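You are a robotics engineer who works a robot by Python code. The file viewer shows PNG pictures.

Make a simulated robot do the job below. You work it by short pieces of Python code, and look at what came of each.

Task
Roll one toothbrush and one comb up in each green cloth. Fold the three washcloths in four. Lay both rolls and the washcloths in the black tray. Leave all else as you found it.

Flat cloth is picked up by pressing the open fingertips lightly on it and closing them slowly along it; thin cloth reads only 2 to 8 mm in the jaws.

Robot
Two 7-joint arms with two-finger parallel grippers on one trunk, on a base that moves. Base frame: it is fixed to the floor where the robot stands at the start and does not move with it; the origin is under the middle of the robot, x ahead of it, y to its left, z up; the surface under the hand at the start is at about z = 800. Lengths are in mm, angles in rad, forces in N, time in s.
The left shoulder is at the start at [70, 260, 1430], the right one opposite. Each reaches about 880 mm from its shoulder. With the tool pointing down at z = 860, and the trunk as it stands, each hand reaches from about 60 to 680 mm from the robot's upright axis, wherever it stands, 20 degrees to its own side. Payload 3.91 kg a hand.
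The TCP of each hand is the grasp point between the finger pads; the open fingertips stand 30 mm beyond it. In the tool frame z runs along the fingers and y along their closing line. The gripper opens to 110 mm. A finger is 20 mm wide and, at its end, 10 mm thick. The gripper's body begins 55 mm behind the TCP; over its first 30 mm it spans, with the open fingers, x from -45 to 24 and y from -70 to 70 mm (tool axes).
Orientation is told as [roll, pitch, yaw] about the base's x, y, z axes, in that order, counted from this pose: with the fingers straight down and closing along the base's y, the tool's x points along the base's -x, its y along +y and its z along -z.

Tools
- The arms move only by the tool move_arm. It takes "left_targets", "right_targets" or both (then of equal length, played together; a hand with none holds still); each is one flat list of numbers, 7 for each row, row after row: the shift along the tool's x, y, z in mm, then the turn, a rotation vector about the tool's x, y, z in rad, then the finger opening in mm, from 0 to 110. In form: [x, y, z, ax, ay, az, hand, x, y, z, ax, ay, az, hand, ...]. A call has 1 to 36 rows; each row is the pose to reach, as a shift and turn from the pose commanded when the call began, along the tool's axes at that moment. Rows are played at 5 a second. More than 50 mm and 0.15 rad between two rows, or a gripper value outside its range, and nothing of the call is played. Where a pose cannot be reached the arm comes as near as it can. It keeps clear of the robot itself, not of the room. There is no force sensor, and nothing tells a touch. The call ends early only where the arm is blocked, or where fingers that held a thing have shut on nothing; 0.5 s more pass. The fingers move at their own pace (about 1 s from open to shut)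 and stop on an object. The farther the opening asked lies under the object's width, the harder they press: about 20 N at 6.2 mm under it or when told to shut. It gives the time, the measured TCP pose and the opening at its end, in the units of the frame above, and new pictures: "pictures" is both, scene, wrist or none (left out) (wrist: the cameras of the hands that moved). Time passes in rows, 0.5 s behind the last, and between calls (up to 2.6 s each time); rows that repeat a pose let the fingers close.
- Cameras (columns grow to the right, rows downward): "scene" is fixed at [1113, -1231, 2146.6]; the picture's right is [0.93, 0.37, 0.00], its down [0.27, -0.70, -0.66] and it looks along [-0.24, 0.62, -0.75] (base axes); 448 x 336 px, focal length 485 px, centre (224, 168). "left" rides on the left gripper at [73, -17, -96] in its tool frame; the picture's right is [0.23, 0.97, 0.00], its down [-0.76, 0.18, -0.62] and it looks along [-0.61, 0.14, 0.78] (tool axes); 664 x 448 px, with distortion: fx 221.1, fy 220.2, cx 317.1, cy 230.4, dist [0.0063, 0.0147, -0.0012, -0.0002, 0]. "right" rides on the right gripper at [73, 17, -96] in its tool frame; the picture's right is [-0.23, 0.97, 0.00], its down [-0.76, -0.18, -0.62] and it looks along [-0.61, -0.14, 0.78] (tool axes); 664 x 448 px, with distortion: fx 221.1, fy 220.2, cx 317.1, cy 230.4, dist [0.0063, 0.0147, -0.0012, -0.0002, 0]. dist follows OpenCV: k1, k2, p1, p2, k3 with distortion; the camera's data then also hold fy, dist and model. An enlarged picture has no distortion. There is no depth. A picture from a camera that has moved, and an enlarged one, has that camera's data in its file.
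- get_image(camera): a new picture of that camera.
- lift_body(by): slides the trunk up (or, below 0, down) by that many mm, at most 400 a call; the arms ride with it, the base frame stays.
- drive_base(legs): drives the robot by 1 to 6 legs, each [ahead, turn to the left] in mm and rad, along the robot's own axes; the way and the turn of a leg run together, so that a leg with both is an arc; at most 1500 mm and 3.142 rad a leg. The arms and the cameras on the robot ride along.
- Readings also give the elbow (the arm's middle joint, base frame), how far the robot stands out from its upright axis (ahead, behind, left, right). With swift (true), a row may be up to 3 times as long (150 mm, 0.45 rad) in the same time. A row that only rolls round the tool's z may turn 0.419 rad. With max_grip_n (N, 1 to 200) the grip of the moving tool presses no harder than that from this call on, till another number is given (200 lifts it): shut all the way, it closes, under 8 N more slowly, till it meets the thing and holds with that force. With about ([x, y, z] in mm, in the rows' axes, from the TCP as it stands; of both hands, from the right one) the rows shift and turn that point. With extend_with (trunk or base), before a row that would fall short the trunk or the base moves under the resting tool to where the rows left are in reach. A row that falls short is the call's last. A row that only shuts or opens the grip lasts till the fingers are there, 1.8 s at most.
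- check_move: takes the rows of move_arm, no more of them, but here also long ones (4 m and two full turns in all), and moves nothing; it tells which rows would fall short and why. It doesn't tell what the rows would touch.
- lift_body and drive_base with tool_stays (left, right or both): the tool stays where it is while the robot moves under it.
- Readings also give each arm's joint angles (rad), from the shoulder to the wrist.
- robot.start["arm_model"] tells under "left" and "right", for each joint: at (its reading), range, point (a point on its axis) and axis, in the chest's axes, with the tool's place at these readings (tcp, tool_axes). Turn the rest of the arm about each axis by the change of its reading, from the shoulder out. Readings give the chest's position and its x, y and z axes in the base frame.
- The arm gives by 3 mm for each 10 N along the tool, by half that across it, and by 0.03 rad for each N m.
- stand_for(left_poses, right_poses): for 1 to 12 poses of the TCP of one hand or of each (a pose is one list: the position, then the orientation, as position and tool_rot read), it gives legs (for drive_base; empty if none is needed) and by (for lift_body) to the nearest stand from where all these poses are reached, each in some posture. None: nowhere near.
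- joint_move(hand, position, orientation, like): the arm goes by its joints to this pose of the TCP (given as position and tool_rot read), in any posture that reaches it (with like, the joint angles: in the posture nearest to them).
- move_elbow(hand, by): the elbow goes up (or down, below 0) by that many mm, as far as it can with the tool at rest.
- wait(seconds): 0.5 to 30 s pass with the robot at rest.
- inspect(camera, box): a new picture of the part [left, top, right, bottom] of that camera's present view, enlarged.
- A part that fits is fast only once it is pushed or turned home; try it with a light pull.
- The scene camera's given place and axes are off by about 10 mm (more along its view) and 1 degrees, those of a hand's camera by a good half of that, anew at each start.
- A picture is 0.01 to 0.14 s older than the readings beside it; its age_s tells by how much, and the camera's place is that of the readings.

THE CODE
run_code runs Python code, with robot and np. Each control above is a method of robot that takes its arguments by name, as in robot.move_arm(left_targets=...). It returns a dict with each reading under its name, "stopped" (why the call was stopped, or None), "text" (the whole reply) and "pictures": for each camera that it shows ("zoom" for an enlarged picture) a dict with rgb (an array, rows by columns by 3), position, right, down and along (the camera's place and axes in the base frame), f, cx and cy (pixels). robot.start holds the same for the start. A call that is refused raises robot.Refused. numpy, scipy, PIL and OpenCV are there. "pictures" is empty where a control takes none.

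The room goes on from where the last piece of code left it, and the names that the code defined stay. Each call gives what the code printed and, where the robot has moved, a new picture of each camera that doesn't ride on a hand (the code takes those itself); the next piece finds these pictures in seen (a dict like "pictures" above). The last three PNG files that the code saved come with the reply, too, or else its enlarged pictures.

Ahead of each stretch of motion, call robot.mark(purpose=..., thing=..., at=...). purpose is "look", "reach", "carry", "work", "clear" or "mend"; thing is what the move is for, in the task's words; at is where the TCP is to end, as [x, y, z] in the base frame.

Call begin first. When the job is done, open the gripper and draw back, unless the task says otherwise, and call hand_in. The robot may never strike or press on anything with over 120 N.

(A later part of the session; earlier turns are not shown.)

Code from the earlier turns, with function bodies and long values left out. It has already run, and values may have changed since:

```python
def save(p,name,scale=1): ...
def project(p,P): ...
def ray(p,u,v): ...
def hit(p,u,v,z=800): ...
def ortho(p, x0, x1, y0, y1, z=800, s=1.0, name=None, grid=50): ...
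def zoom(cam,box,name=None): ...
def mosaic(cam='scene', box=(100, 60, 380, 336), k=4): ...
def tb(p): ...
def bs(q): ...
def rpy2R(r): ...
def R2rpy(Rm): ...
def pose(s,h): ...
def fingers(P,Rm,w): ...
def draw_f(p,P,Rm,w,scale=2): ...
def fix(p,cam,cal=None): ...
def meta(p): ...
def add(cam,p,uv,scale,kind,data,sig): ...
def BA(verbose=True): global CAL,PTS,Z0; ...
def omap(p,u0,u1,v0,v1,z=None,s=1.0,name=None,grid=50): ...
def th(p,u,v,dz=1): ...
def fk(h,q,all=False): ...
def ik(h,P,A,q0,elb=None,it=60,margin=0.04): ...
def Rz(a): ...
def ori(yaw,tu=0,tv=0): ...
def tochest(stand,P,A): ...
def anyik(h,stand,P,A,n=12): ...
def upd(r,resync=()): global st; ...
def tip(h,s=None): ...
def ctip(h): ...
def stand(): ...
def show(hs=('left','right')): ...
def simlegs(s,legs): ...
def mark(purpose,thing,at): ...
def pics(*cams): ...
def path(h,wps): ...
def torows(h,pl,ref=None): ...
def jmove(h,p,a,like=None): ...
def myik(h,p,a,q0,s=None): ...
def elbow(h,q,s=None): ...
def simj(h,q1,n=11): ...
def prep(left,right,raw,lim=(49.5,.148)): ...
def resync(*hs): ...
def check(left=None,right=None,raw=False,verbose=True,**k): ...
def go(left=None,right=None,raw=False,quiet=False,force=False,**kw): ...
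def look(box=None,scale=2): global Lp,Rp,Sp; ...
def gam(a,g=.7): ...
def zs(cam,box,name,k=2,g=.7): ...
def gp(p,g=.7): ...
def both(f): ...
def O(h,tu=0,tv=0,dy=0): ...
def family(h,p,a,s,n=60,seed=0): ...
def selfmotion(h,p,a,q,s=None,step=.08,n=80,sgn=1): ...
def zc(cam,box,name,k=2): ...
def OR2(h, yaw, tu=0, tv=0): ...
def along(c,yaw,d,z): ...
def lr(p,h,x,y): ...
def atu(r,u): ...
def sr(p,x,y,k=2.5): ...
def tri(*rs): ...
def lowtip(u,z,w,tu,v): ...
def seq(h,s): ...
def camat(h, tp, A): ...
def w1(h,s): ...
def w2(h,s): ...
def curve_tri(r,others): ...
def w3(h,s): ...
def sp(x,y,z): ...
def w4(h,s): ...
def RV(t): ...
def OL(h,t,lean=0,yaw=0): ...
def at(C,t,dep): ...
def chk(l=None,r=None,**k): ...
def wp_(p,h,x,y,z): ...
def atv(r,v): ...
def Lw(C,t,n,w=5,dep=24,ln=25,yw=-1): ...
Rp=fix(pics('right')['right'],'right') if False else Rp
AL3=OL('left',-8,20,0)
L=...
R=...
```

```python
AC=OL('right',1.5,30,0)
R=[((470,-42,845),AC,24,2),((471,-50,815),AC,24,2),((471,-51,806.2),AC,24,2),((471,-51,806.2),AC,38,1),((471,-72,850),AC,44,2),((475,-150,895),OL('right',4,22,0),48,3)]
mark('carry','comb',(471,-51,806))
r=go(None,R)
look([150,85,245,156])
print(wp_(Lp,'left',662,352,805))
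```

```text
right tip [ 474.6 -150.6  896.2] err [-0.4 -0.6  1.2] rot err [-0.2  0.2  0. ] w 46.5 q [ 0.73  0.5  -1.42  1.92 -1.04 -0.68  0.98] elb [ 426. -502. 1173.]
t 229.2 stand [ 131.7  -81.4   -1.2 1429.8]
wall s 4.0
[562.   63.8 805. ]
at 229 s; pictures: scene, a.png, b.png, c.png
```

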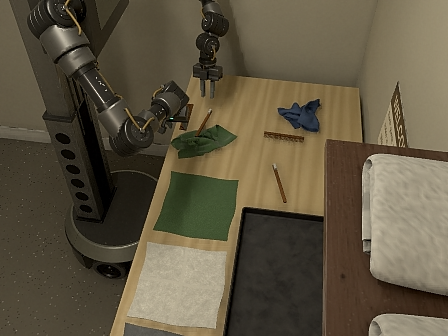

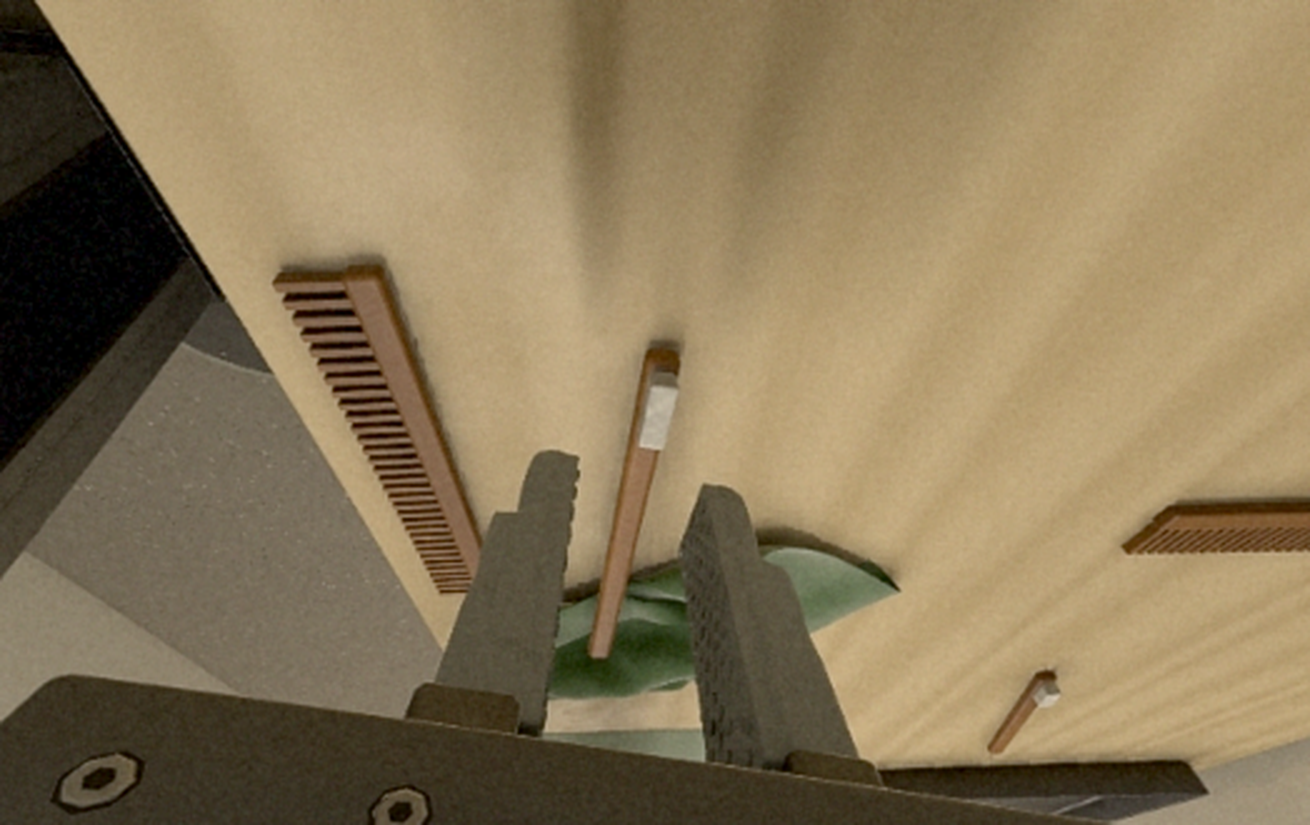

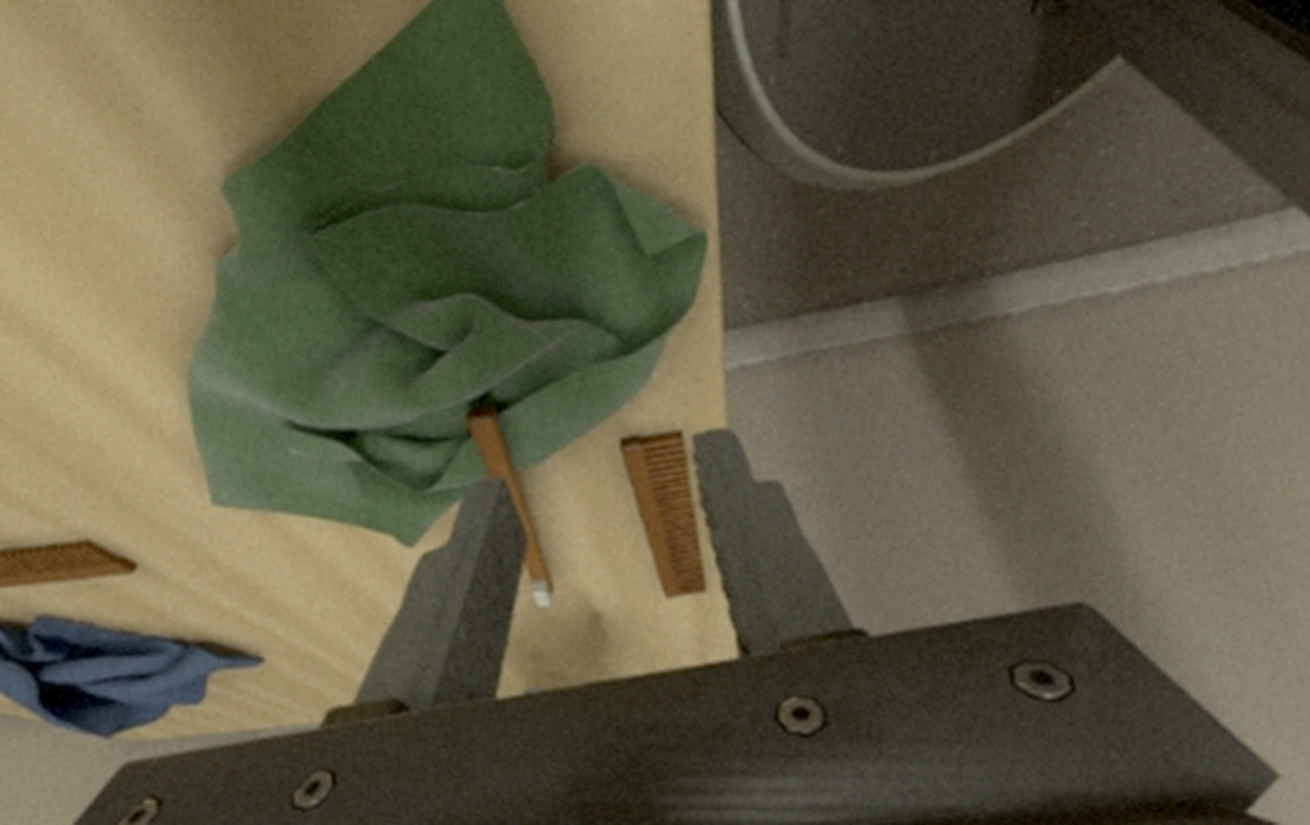

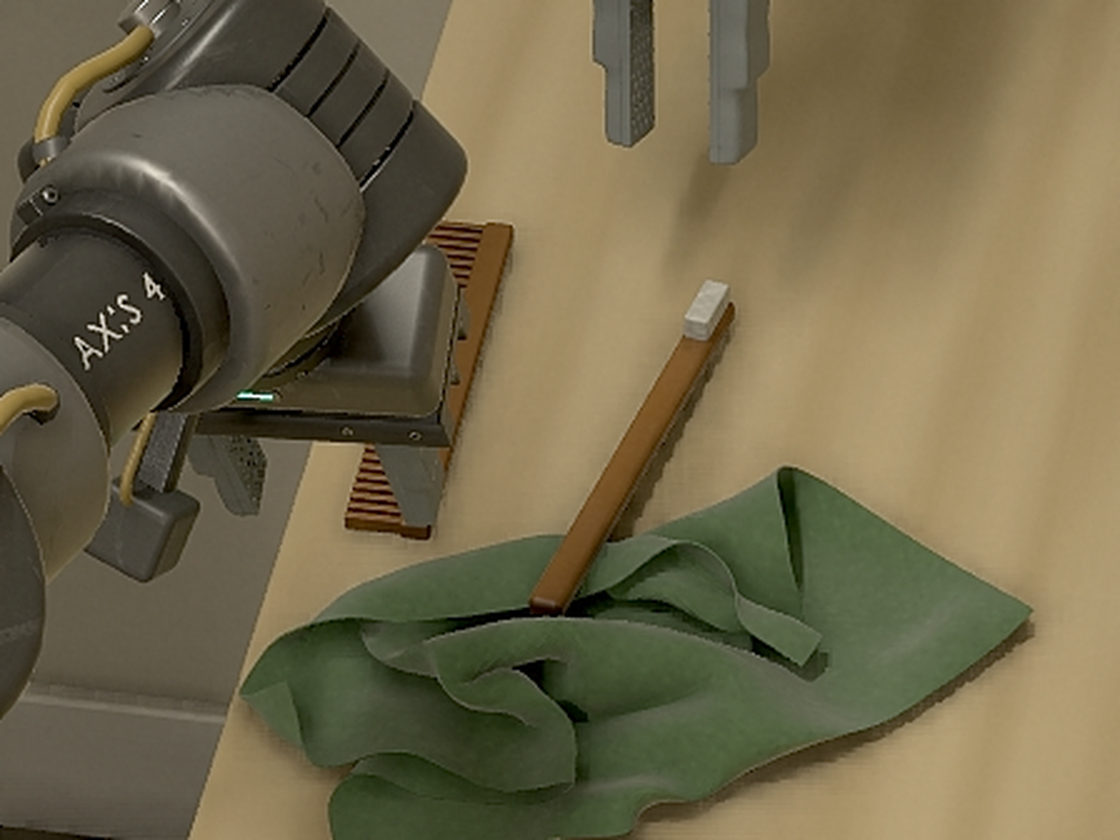

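```python
print([wp_(Lp,'left',*p,807) for p in [(275,283),(383,272),(440,592)]],[sp(*p,807) for p in [(513,226),(346,518),(431,527)]])
AB=OL('left',3,12,-9.3); P=(550,-10,807.2)
L=[((550,15,845),OL('left',4,13,-11),26,2),((550,-9,815),AB,24,2),(P,AB,22,1),(P,AB,16,1),(P,AB,11,1),(P,AB,4,1)]
mark('reach','toothbrush',P)
r=go(L,None,max_grip_n=12)
look([150,85,245,156])
```

```text
[array([455.9,  90.5, 807. ]), array([485.7,  92.4, 807. ]), array([456.1, -60.4, 807. ])] [array([483.8,  86.3, 807. ]), array([455.6, -71.3, 807. ]), array([485. , -71.3, 807. ])]
left tip [550.   -8.2 807.1] err [-0.   1.8 -0.1] rot err [-0.1 -0.   0. ] w 11.4 q [ 0.86  0.34 -1.65  1.42 -0.89 -0.48  0.7 ] elb [ 485.  268. 1188.]
t 231.6 stand [ 131.6  -81.9   -1.2 1429.6]
wall s 3.1
at 232 s; pictures: scene, a.png, b.png, c.png
```

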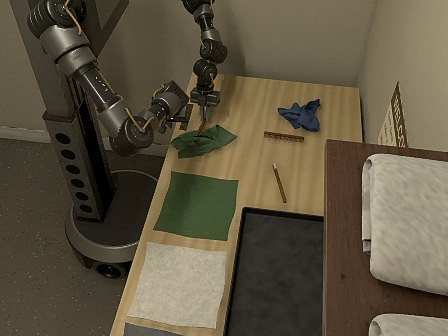

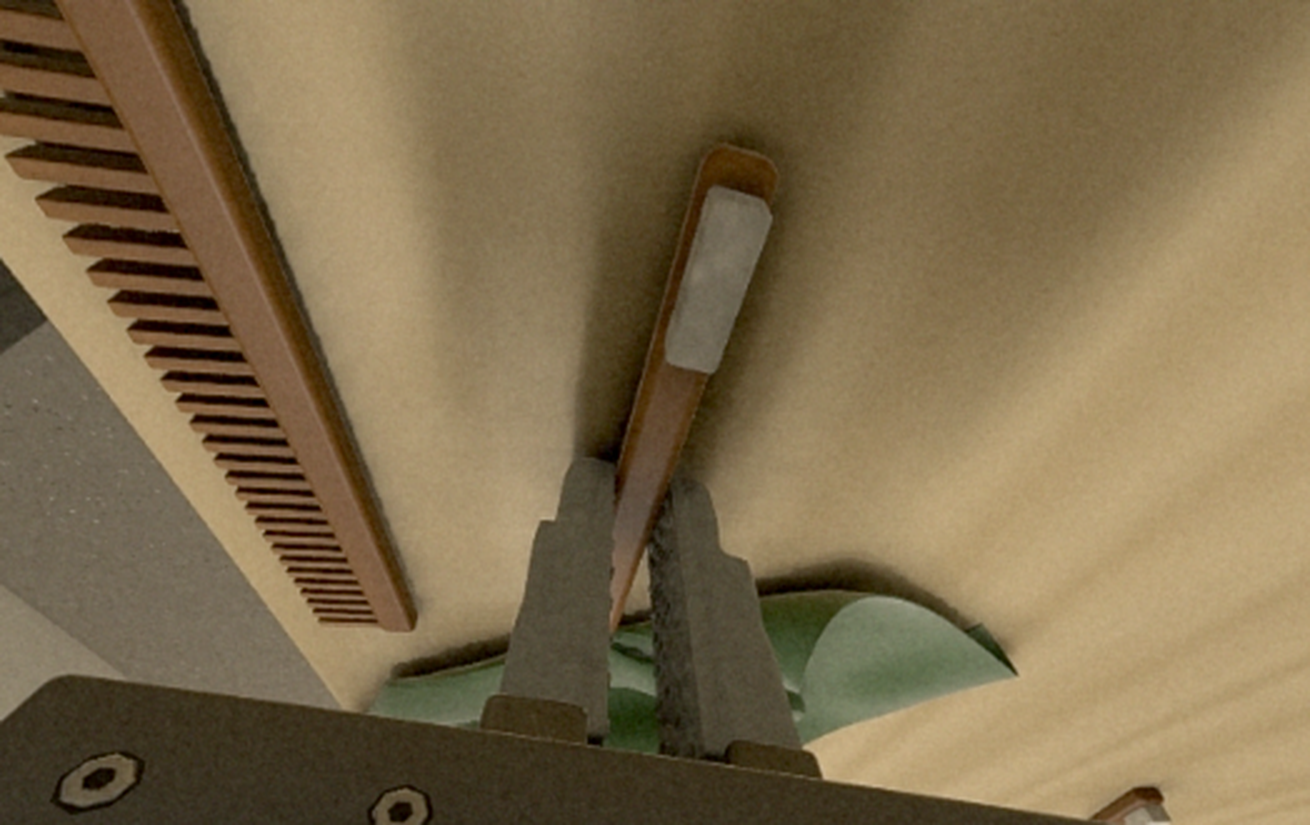

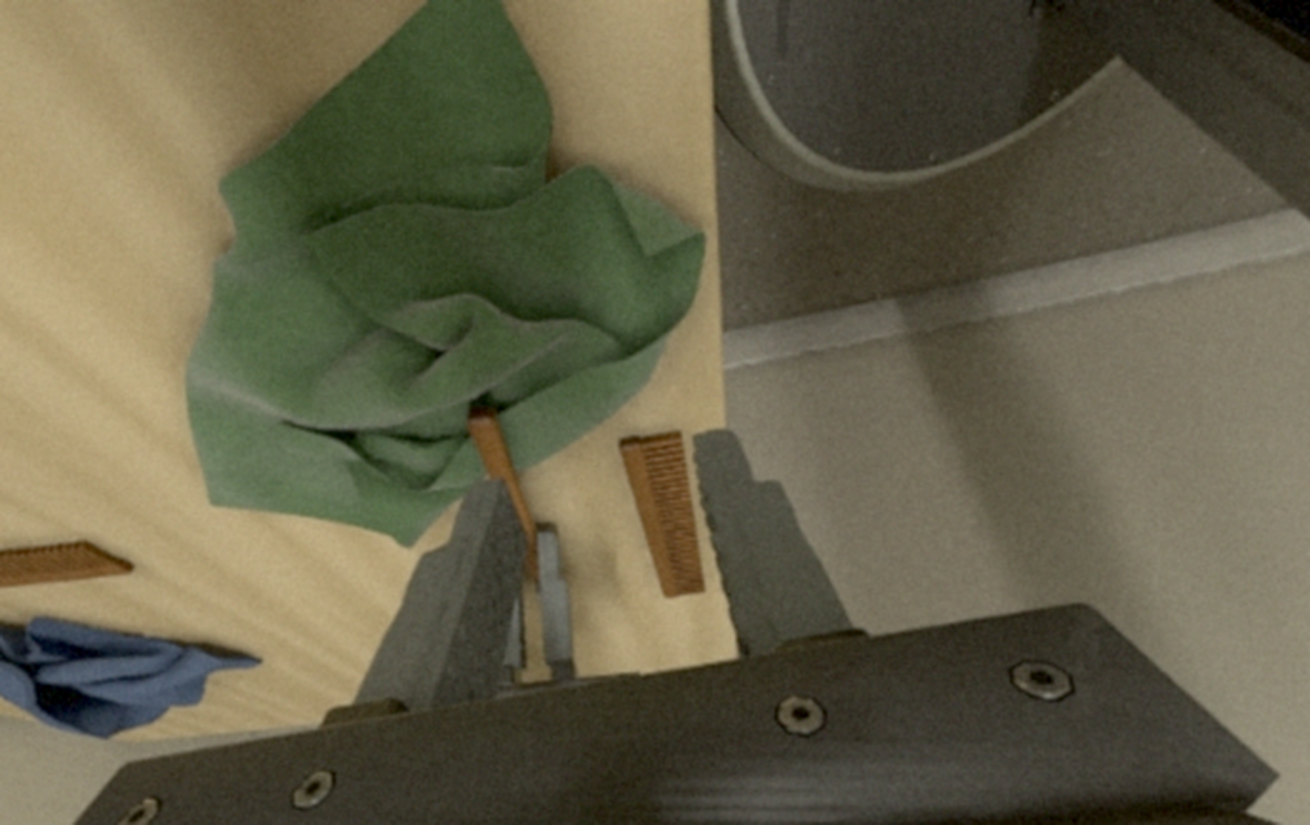

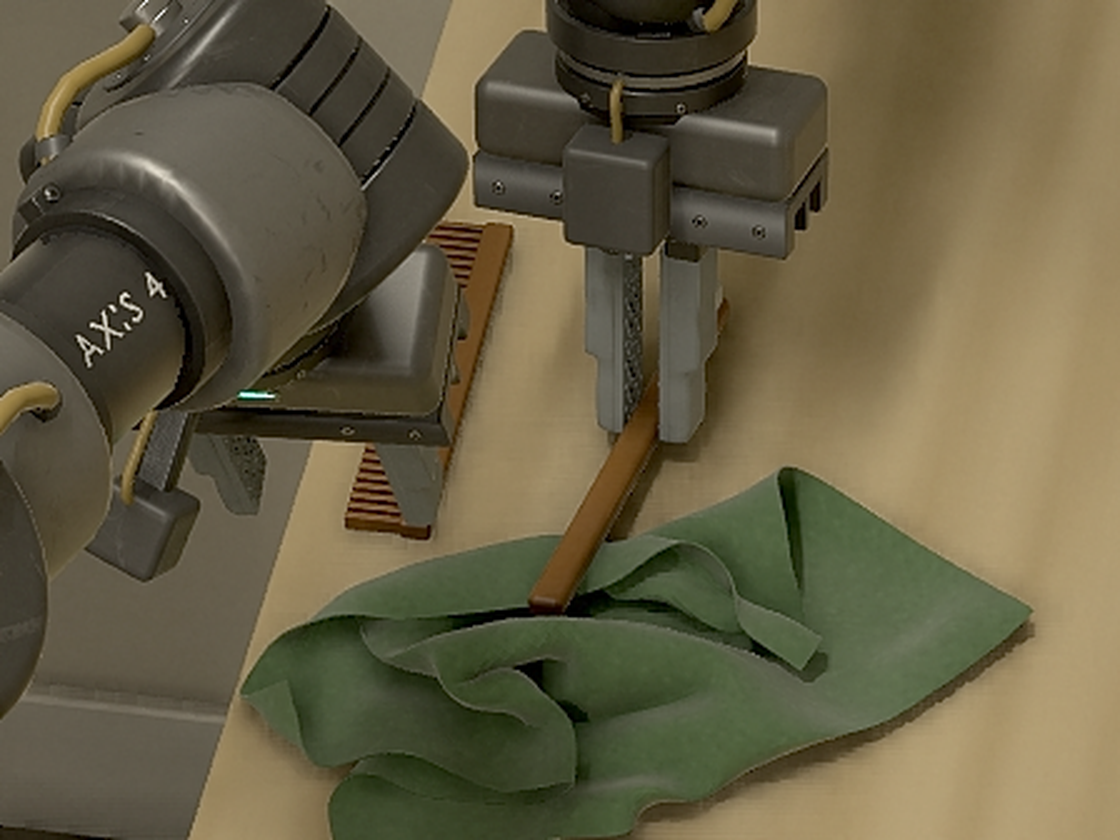

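```python
AB=OL('left',1,8.6,0); P=(470.8,29,811.4)
L=[((548,4,828),OL('left',3,12,-8),4,2),((505,26,842),OL('left',2,10,-4),4,2),((473,29,826),AB,4,2),(P,AB,4,2),(P,AB,19,1),((471,31,835),OL('left',3,10,0),26,2)]
mark('carry','toothbrush',P)
r=go(L,None)
look([150,85,245,156])
```

```text
left tip [470.4  33.3 834.9] err [-0.6  2.3 -0.1] rot err [-0.2  0.1  0.1] w 26.3 q [ 0.79  0.5  -1.65  1.8  -0.98 -0.74  1.04] elb [ 454.  324. 1182.]
t 234.4 stand [ 131.5  -81.6   -1.2 1429.4]
wall s 4.1
at 234 s; pictures: scene, a.png, b.png, c.png
```

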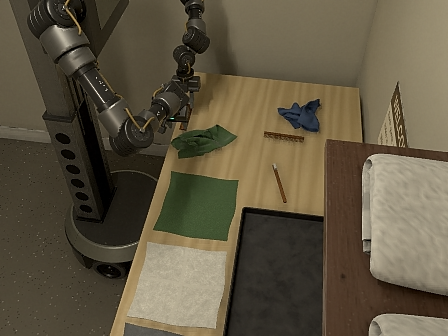

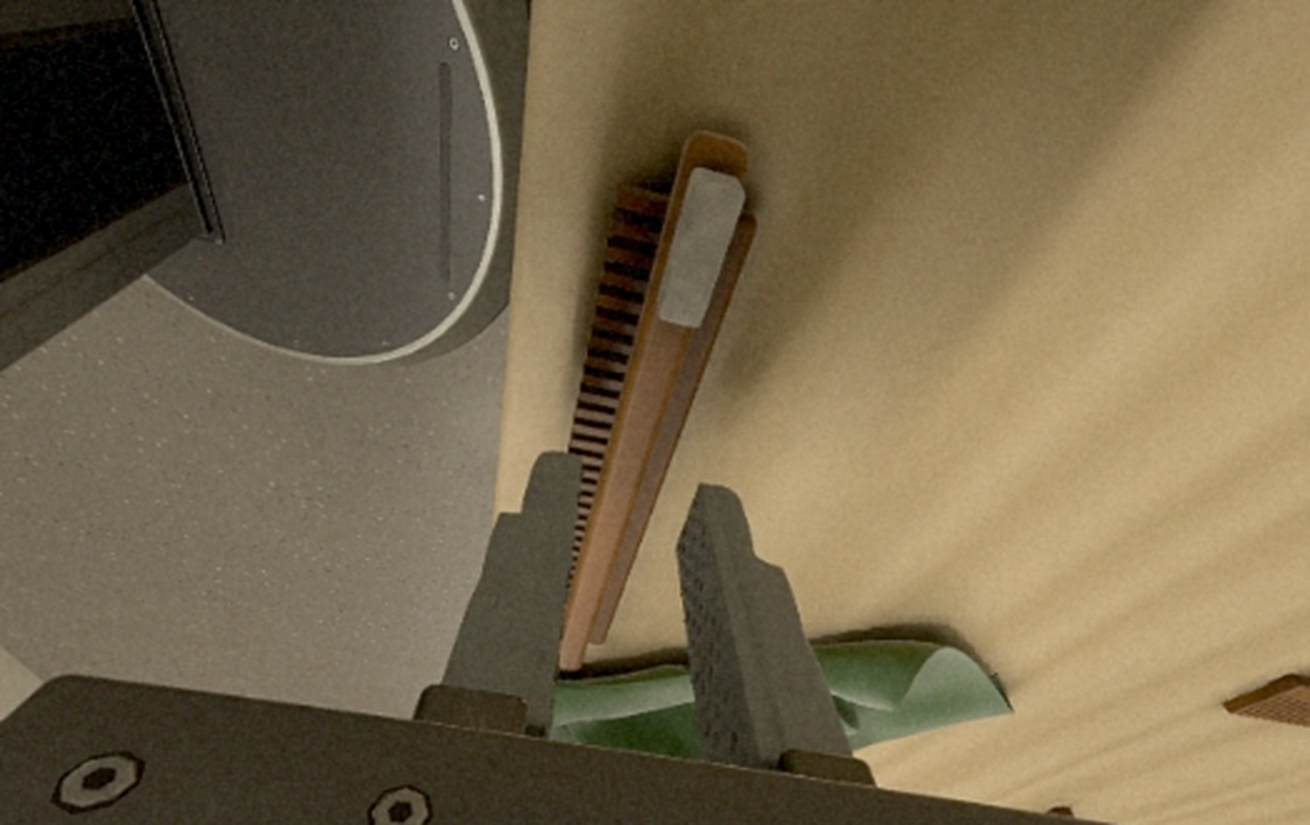

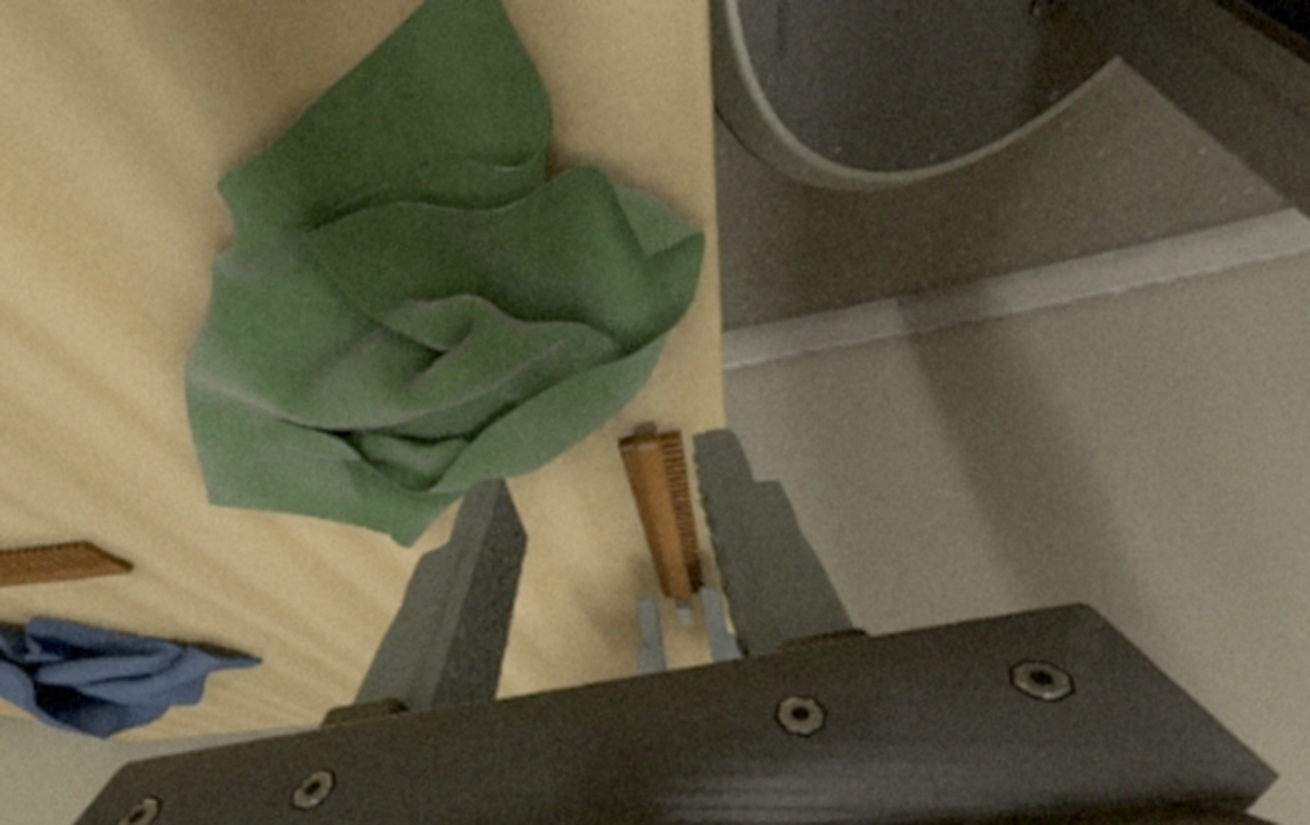

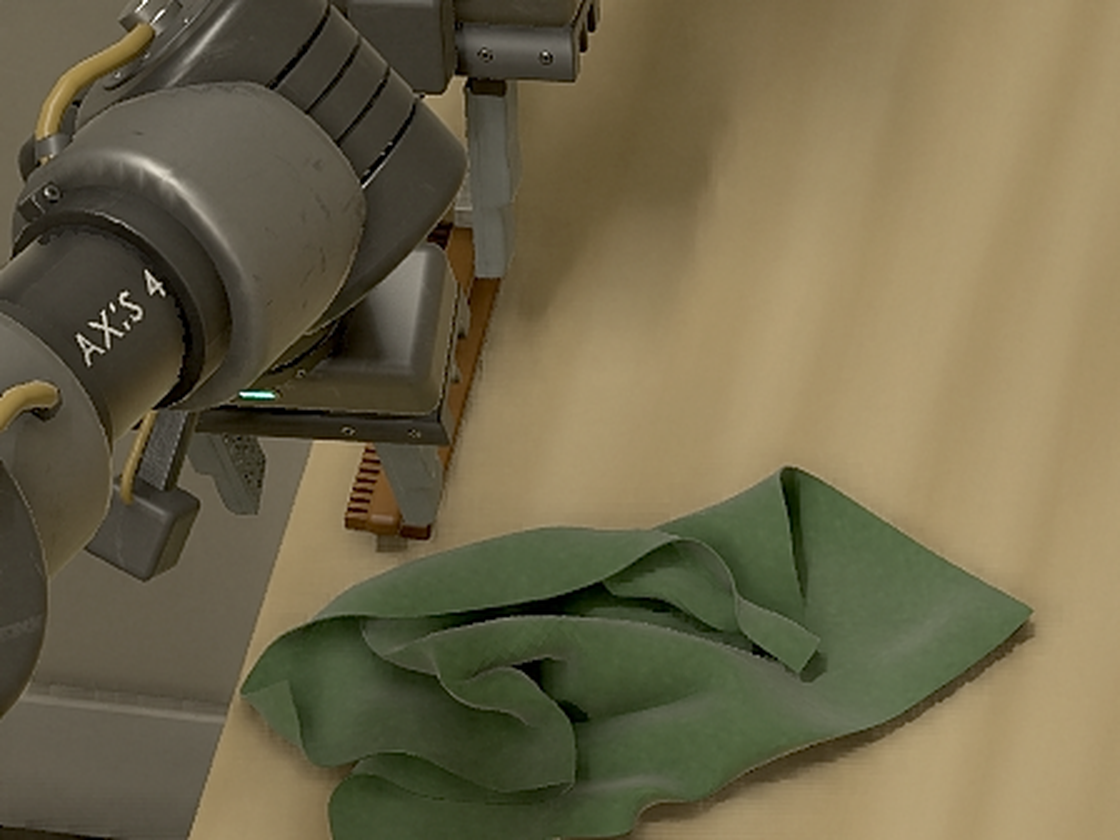

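```python
S2=fix(mosaic('scene',(160,110,250,175),6),'scene')
m=omap(gp(S2),420,720,-270,10,z=803,s=3.6,name='a.png',grid=25)
zs('right',[110,0,380,230],'b.png',2,0.7)
zs('left',[340,215,500,320],'c.png',2,0.7)
```

```text
at 234 s; pictures: a.png, b.png, c.png
```

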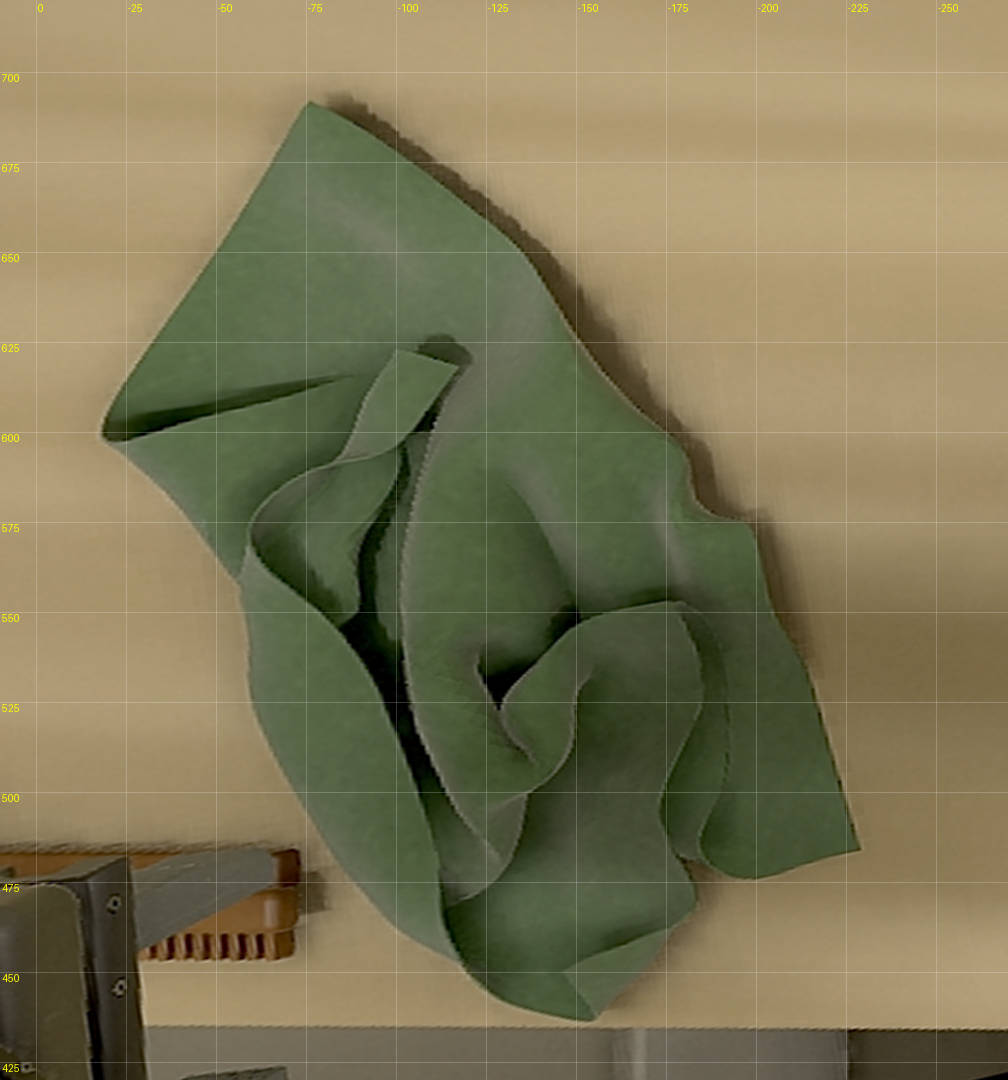

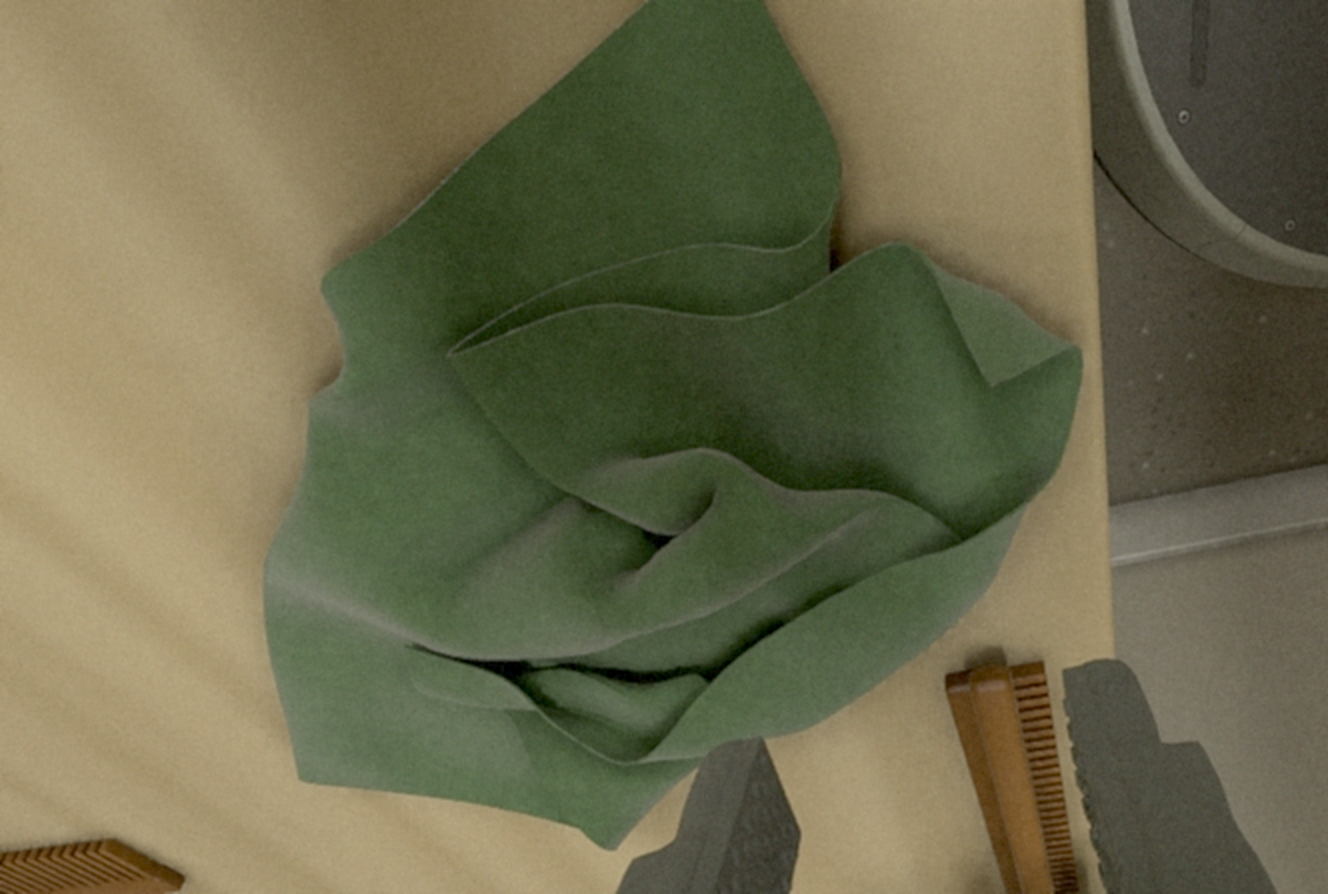

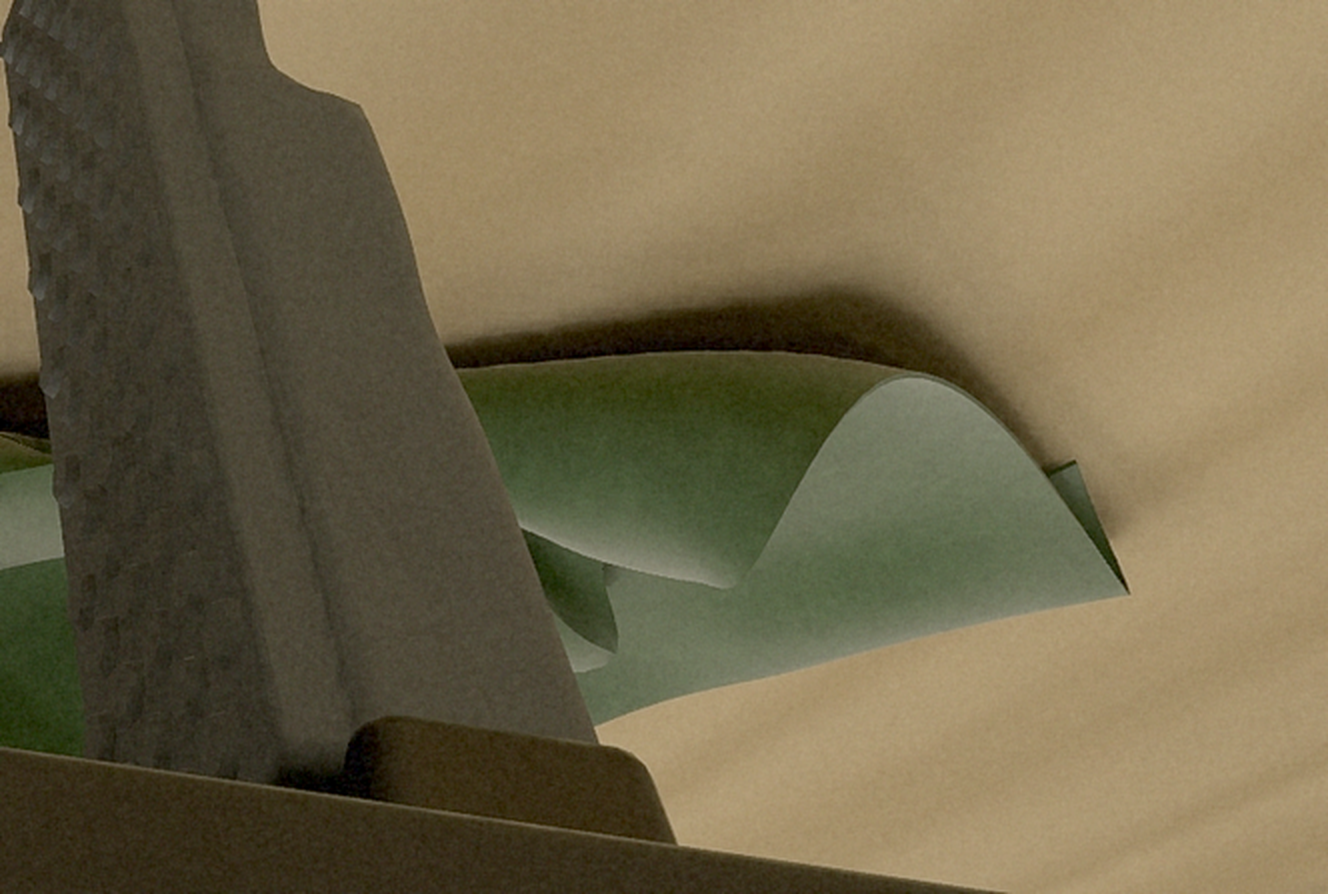

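```python
print('tip',tri(lr(Rp,'right',655,256),sr(Sp,290,682)))
print('b1',tri(lr(Rp,'right',703,234),sr(Sp,242,693)),'b2',tri(lr(Rp,'right',603,170),sr(Sp,305,752)))
print(wp_(Rp,'right',703,234,806),wp_(Rp,'right',603,170,806),wp_(Rp,'right',655,256,815),sp(290,682,815),wp_(Rp,'right',655,256,825),sp(290,682,825))
for yw,tl,ln in [(45,10,10),(45,20,15),(35,15,15),(45,0,20)]:
    A4=OL('left',tl,ln,yw)
    L=[((475,0,875),OL('left',5,12,8),30,2),((462,-110,880),OL('left',tl,ln,yw*.7),36,4),((452,-165,845),A4,36,3),((452,-168,810),A4,36,2)]
    R=[((490,-200,905),OL('right',4,22,0),40,2),((510,-290,900),OL('right',4,22,0),10,4),((512,-300,890),OL('right',4,22,0),0,3),((512,-300,890),OL('right',4,22,0),0,2)]
    print(yw,tl,ln,chk(L,R))
```

```text
tip (array([ 454.5, -156.8,  812.4]), [0.3, 0.3])
b1 (array([ 438.2, -155.9,  804.4]), [0.3, 0.3]) b2 (array([ 464.9, -181. ,  806.2]), [0.4, 0.4])
[ 438.6 -156.7  806. ] [ 465.3 -180.7  806. ] [ 454.2 -158.6  815. ] [ 455.4 -159.   815. ] [ 454.  -164.5  825. ] [ 458.2 -168.7  825. ]
45 10 10 (True, '11 rows: every row is in reach')
45 20 15 (False, "11 rows: left hand would fall short: row 8, 9, 10, 11 (row 8: the arm would meet the robot's body; short by 9.0 mm and 0.035 rad; the last pose is in reach with the trunk moved by -100.0 mm; with extend_with the robot looks for a place from which the rows are in reach)")
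35 15 15 (True, '11 rows: every row is in reach')
45 0 20 (True, '11 rows: every row is in reach')
at 234 s; pictures: scene
```

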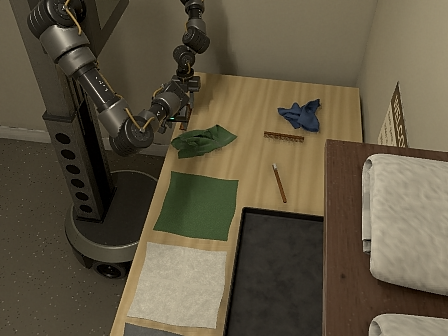

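```python
A4=OL('left',1,8,46); P=(454,-165.5,801.8)
L=[((475,0,875),OL('left',5,12,8),30,2),((462,-110,875),OL('left',4,10,32),36,4),((454,-162,835),A4,36,3),(P,A4,36,3),(P,A4,28,1),(P,A4,20,1),(P,A4,12,1),(P,A4,0,1)]
R=[((490,-200,905),OL('right',4,22,0),40,2),((512,-290,895),OL('right',4,22,0),14,4),((514,-300,880),OL('right',4,22,0),0,3)]
R=R+[(R[-1][0],R[-1][1],0,7)]
ok,tx=chk(L,R); print(tx)
mark('reach','green cloth',P)
r=go(L,R,max_grip_n=15)
look([150,100,245,171])
```

```text
16 rows: every row is in reach
left tip [ 454.  -164.6  802.5] err [-0.   0.9  0.7] rot err [-0.  -0.1 -0.2] w 2.1 q [ 0.84 -0.15 -1.88  1.28 -1.03 -0.74  2.14] elb [ 473.   86. 1174.]
right tip [ 512.7 -300.4  880.7] err [-1.3 -0.4  0.7] rot err [-0.2  0.4  0.2] w 0.0 q [ 0.7   0.82 -1.34  1.83 -0.9  -0.4   0.62] elb [ 376. -605. 1220.]
t 238.9 stand [ 131.5  -82.2   -1.2 1429.1]
wall s 7.7
at 239 s; pictures: scene, a.png, b.png, c.png
```

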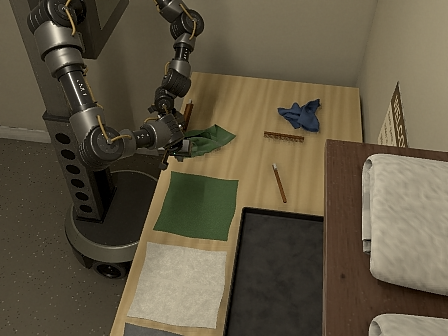

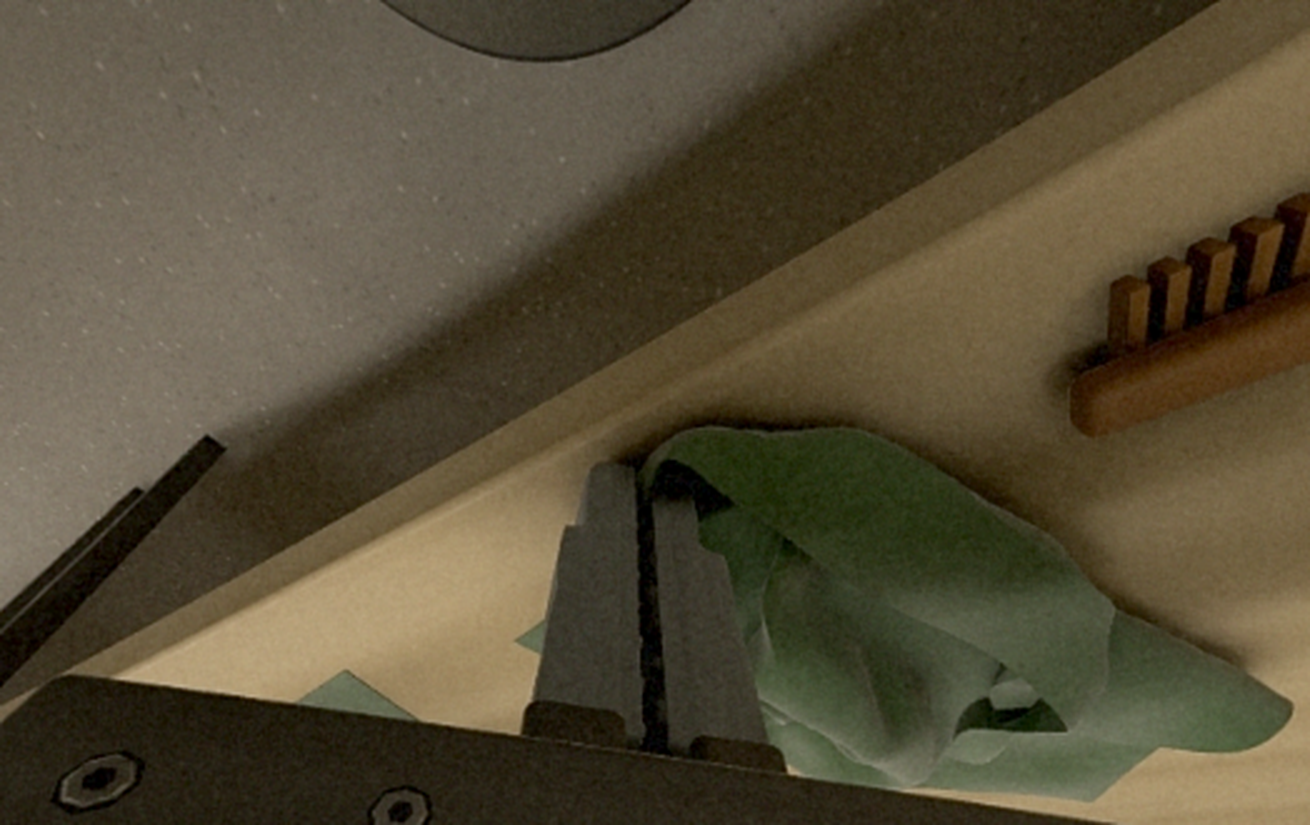

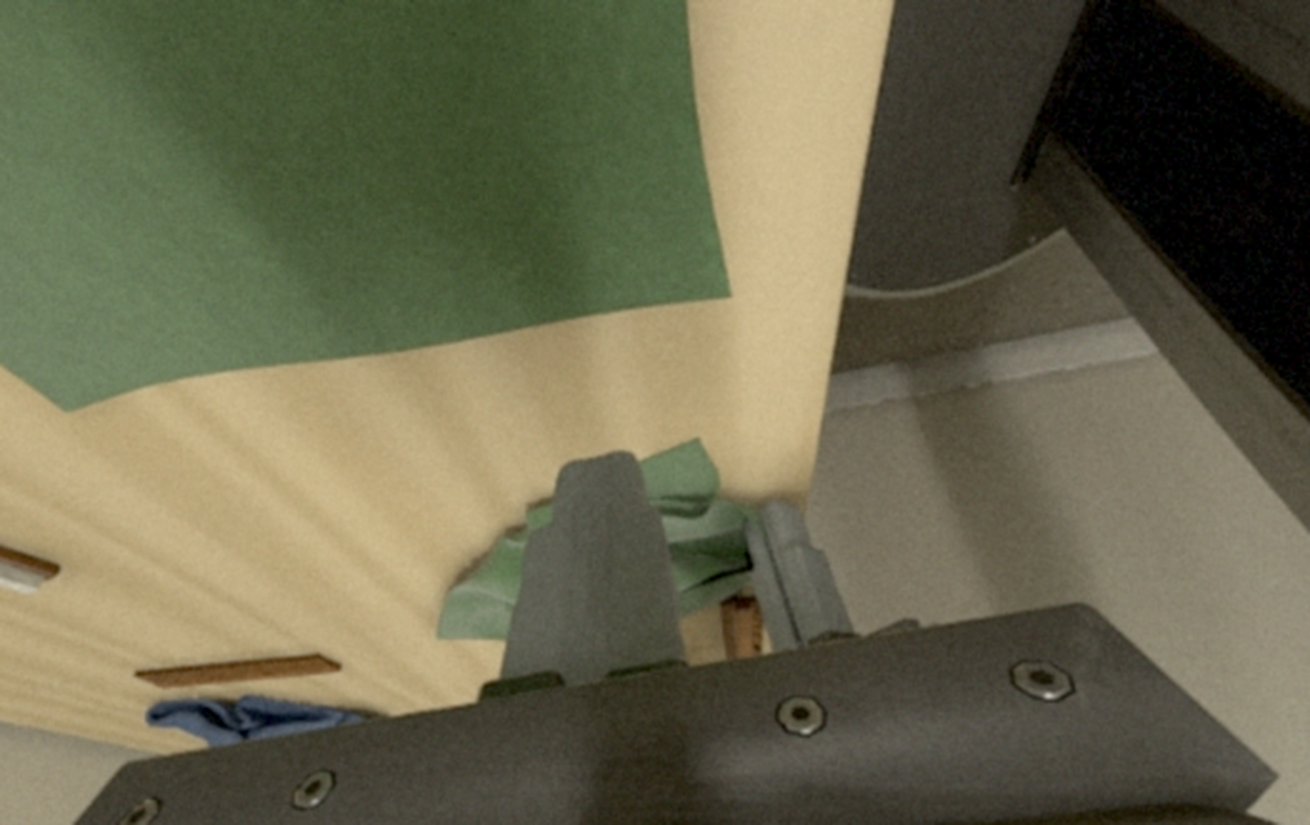

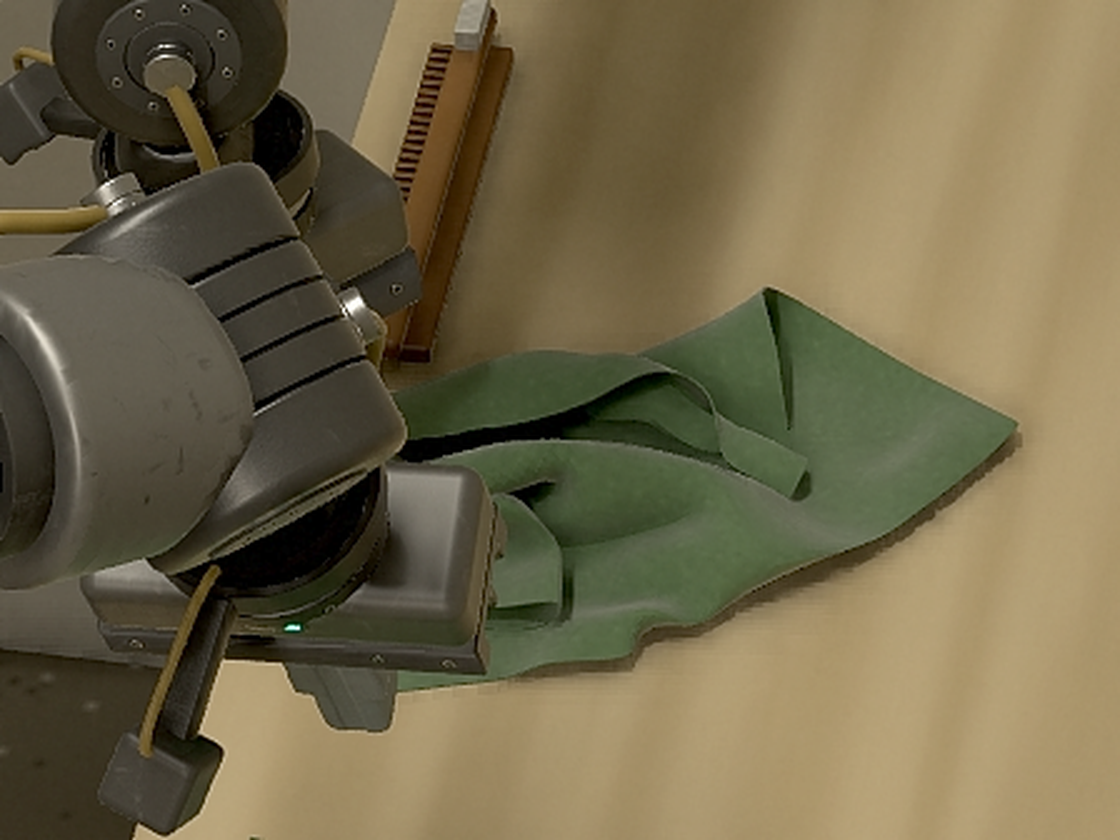

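```python
L=[((460,-160,845),OL('left',3,10,40),0,2),((485,-125,915),OL('left',6,16,22),0,3),((505,-95,950),OL('left',8,22,8),0,2)]
mark('mend','green cloth',L[-1][0])
r=go(L,None)
look([150,100,245,171])
```

```text
left tip [504.8 -92.3 950.2] err [-0.2  2.7  0.2] rot err [-0.  -0.1  0.2] w 2.1 q [ 1.14  0.26 -1.85  1.98 -0.94 -0.75  1.6 ] elb [ 543.  237. 1264.]
t 241.8 stand [ 131.6  -82.5   -1.2 1429.4]
wall s 9.1
at 243 s; pictures: scene, a.png, b.png, c.png
```

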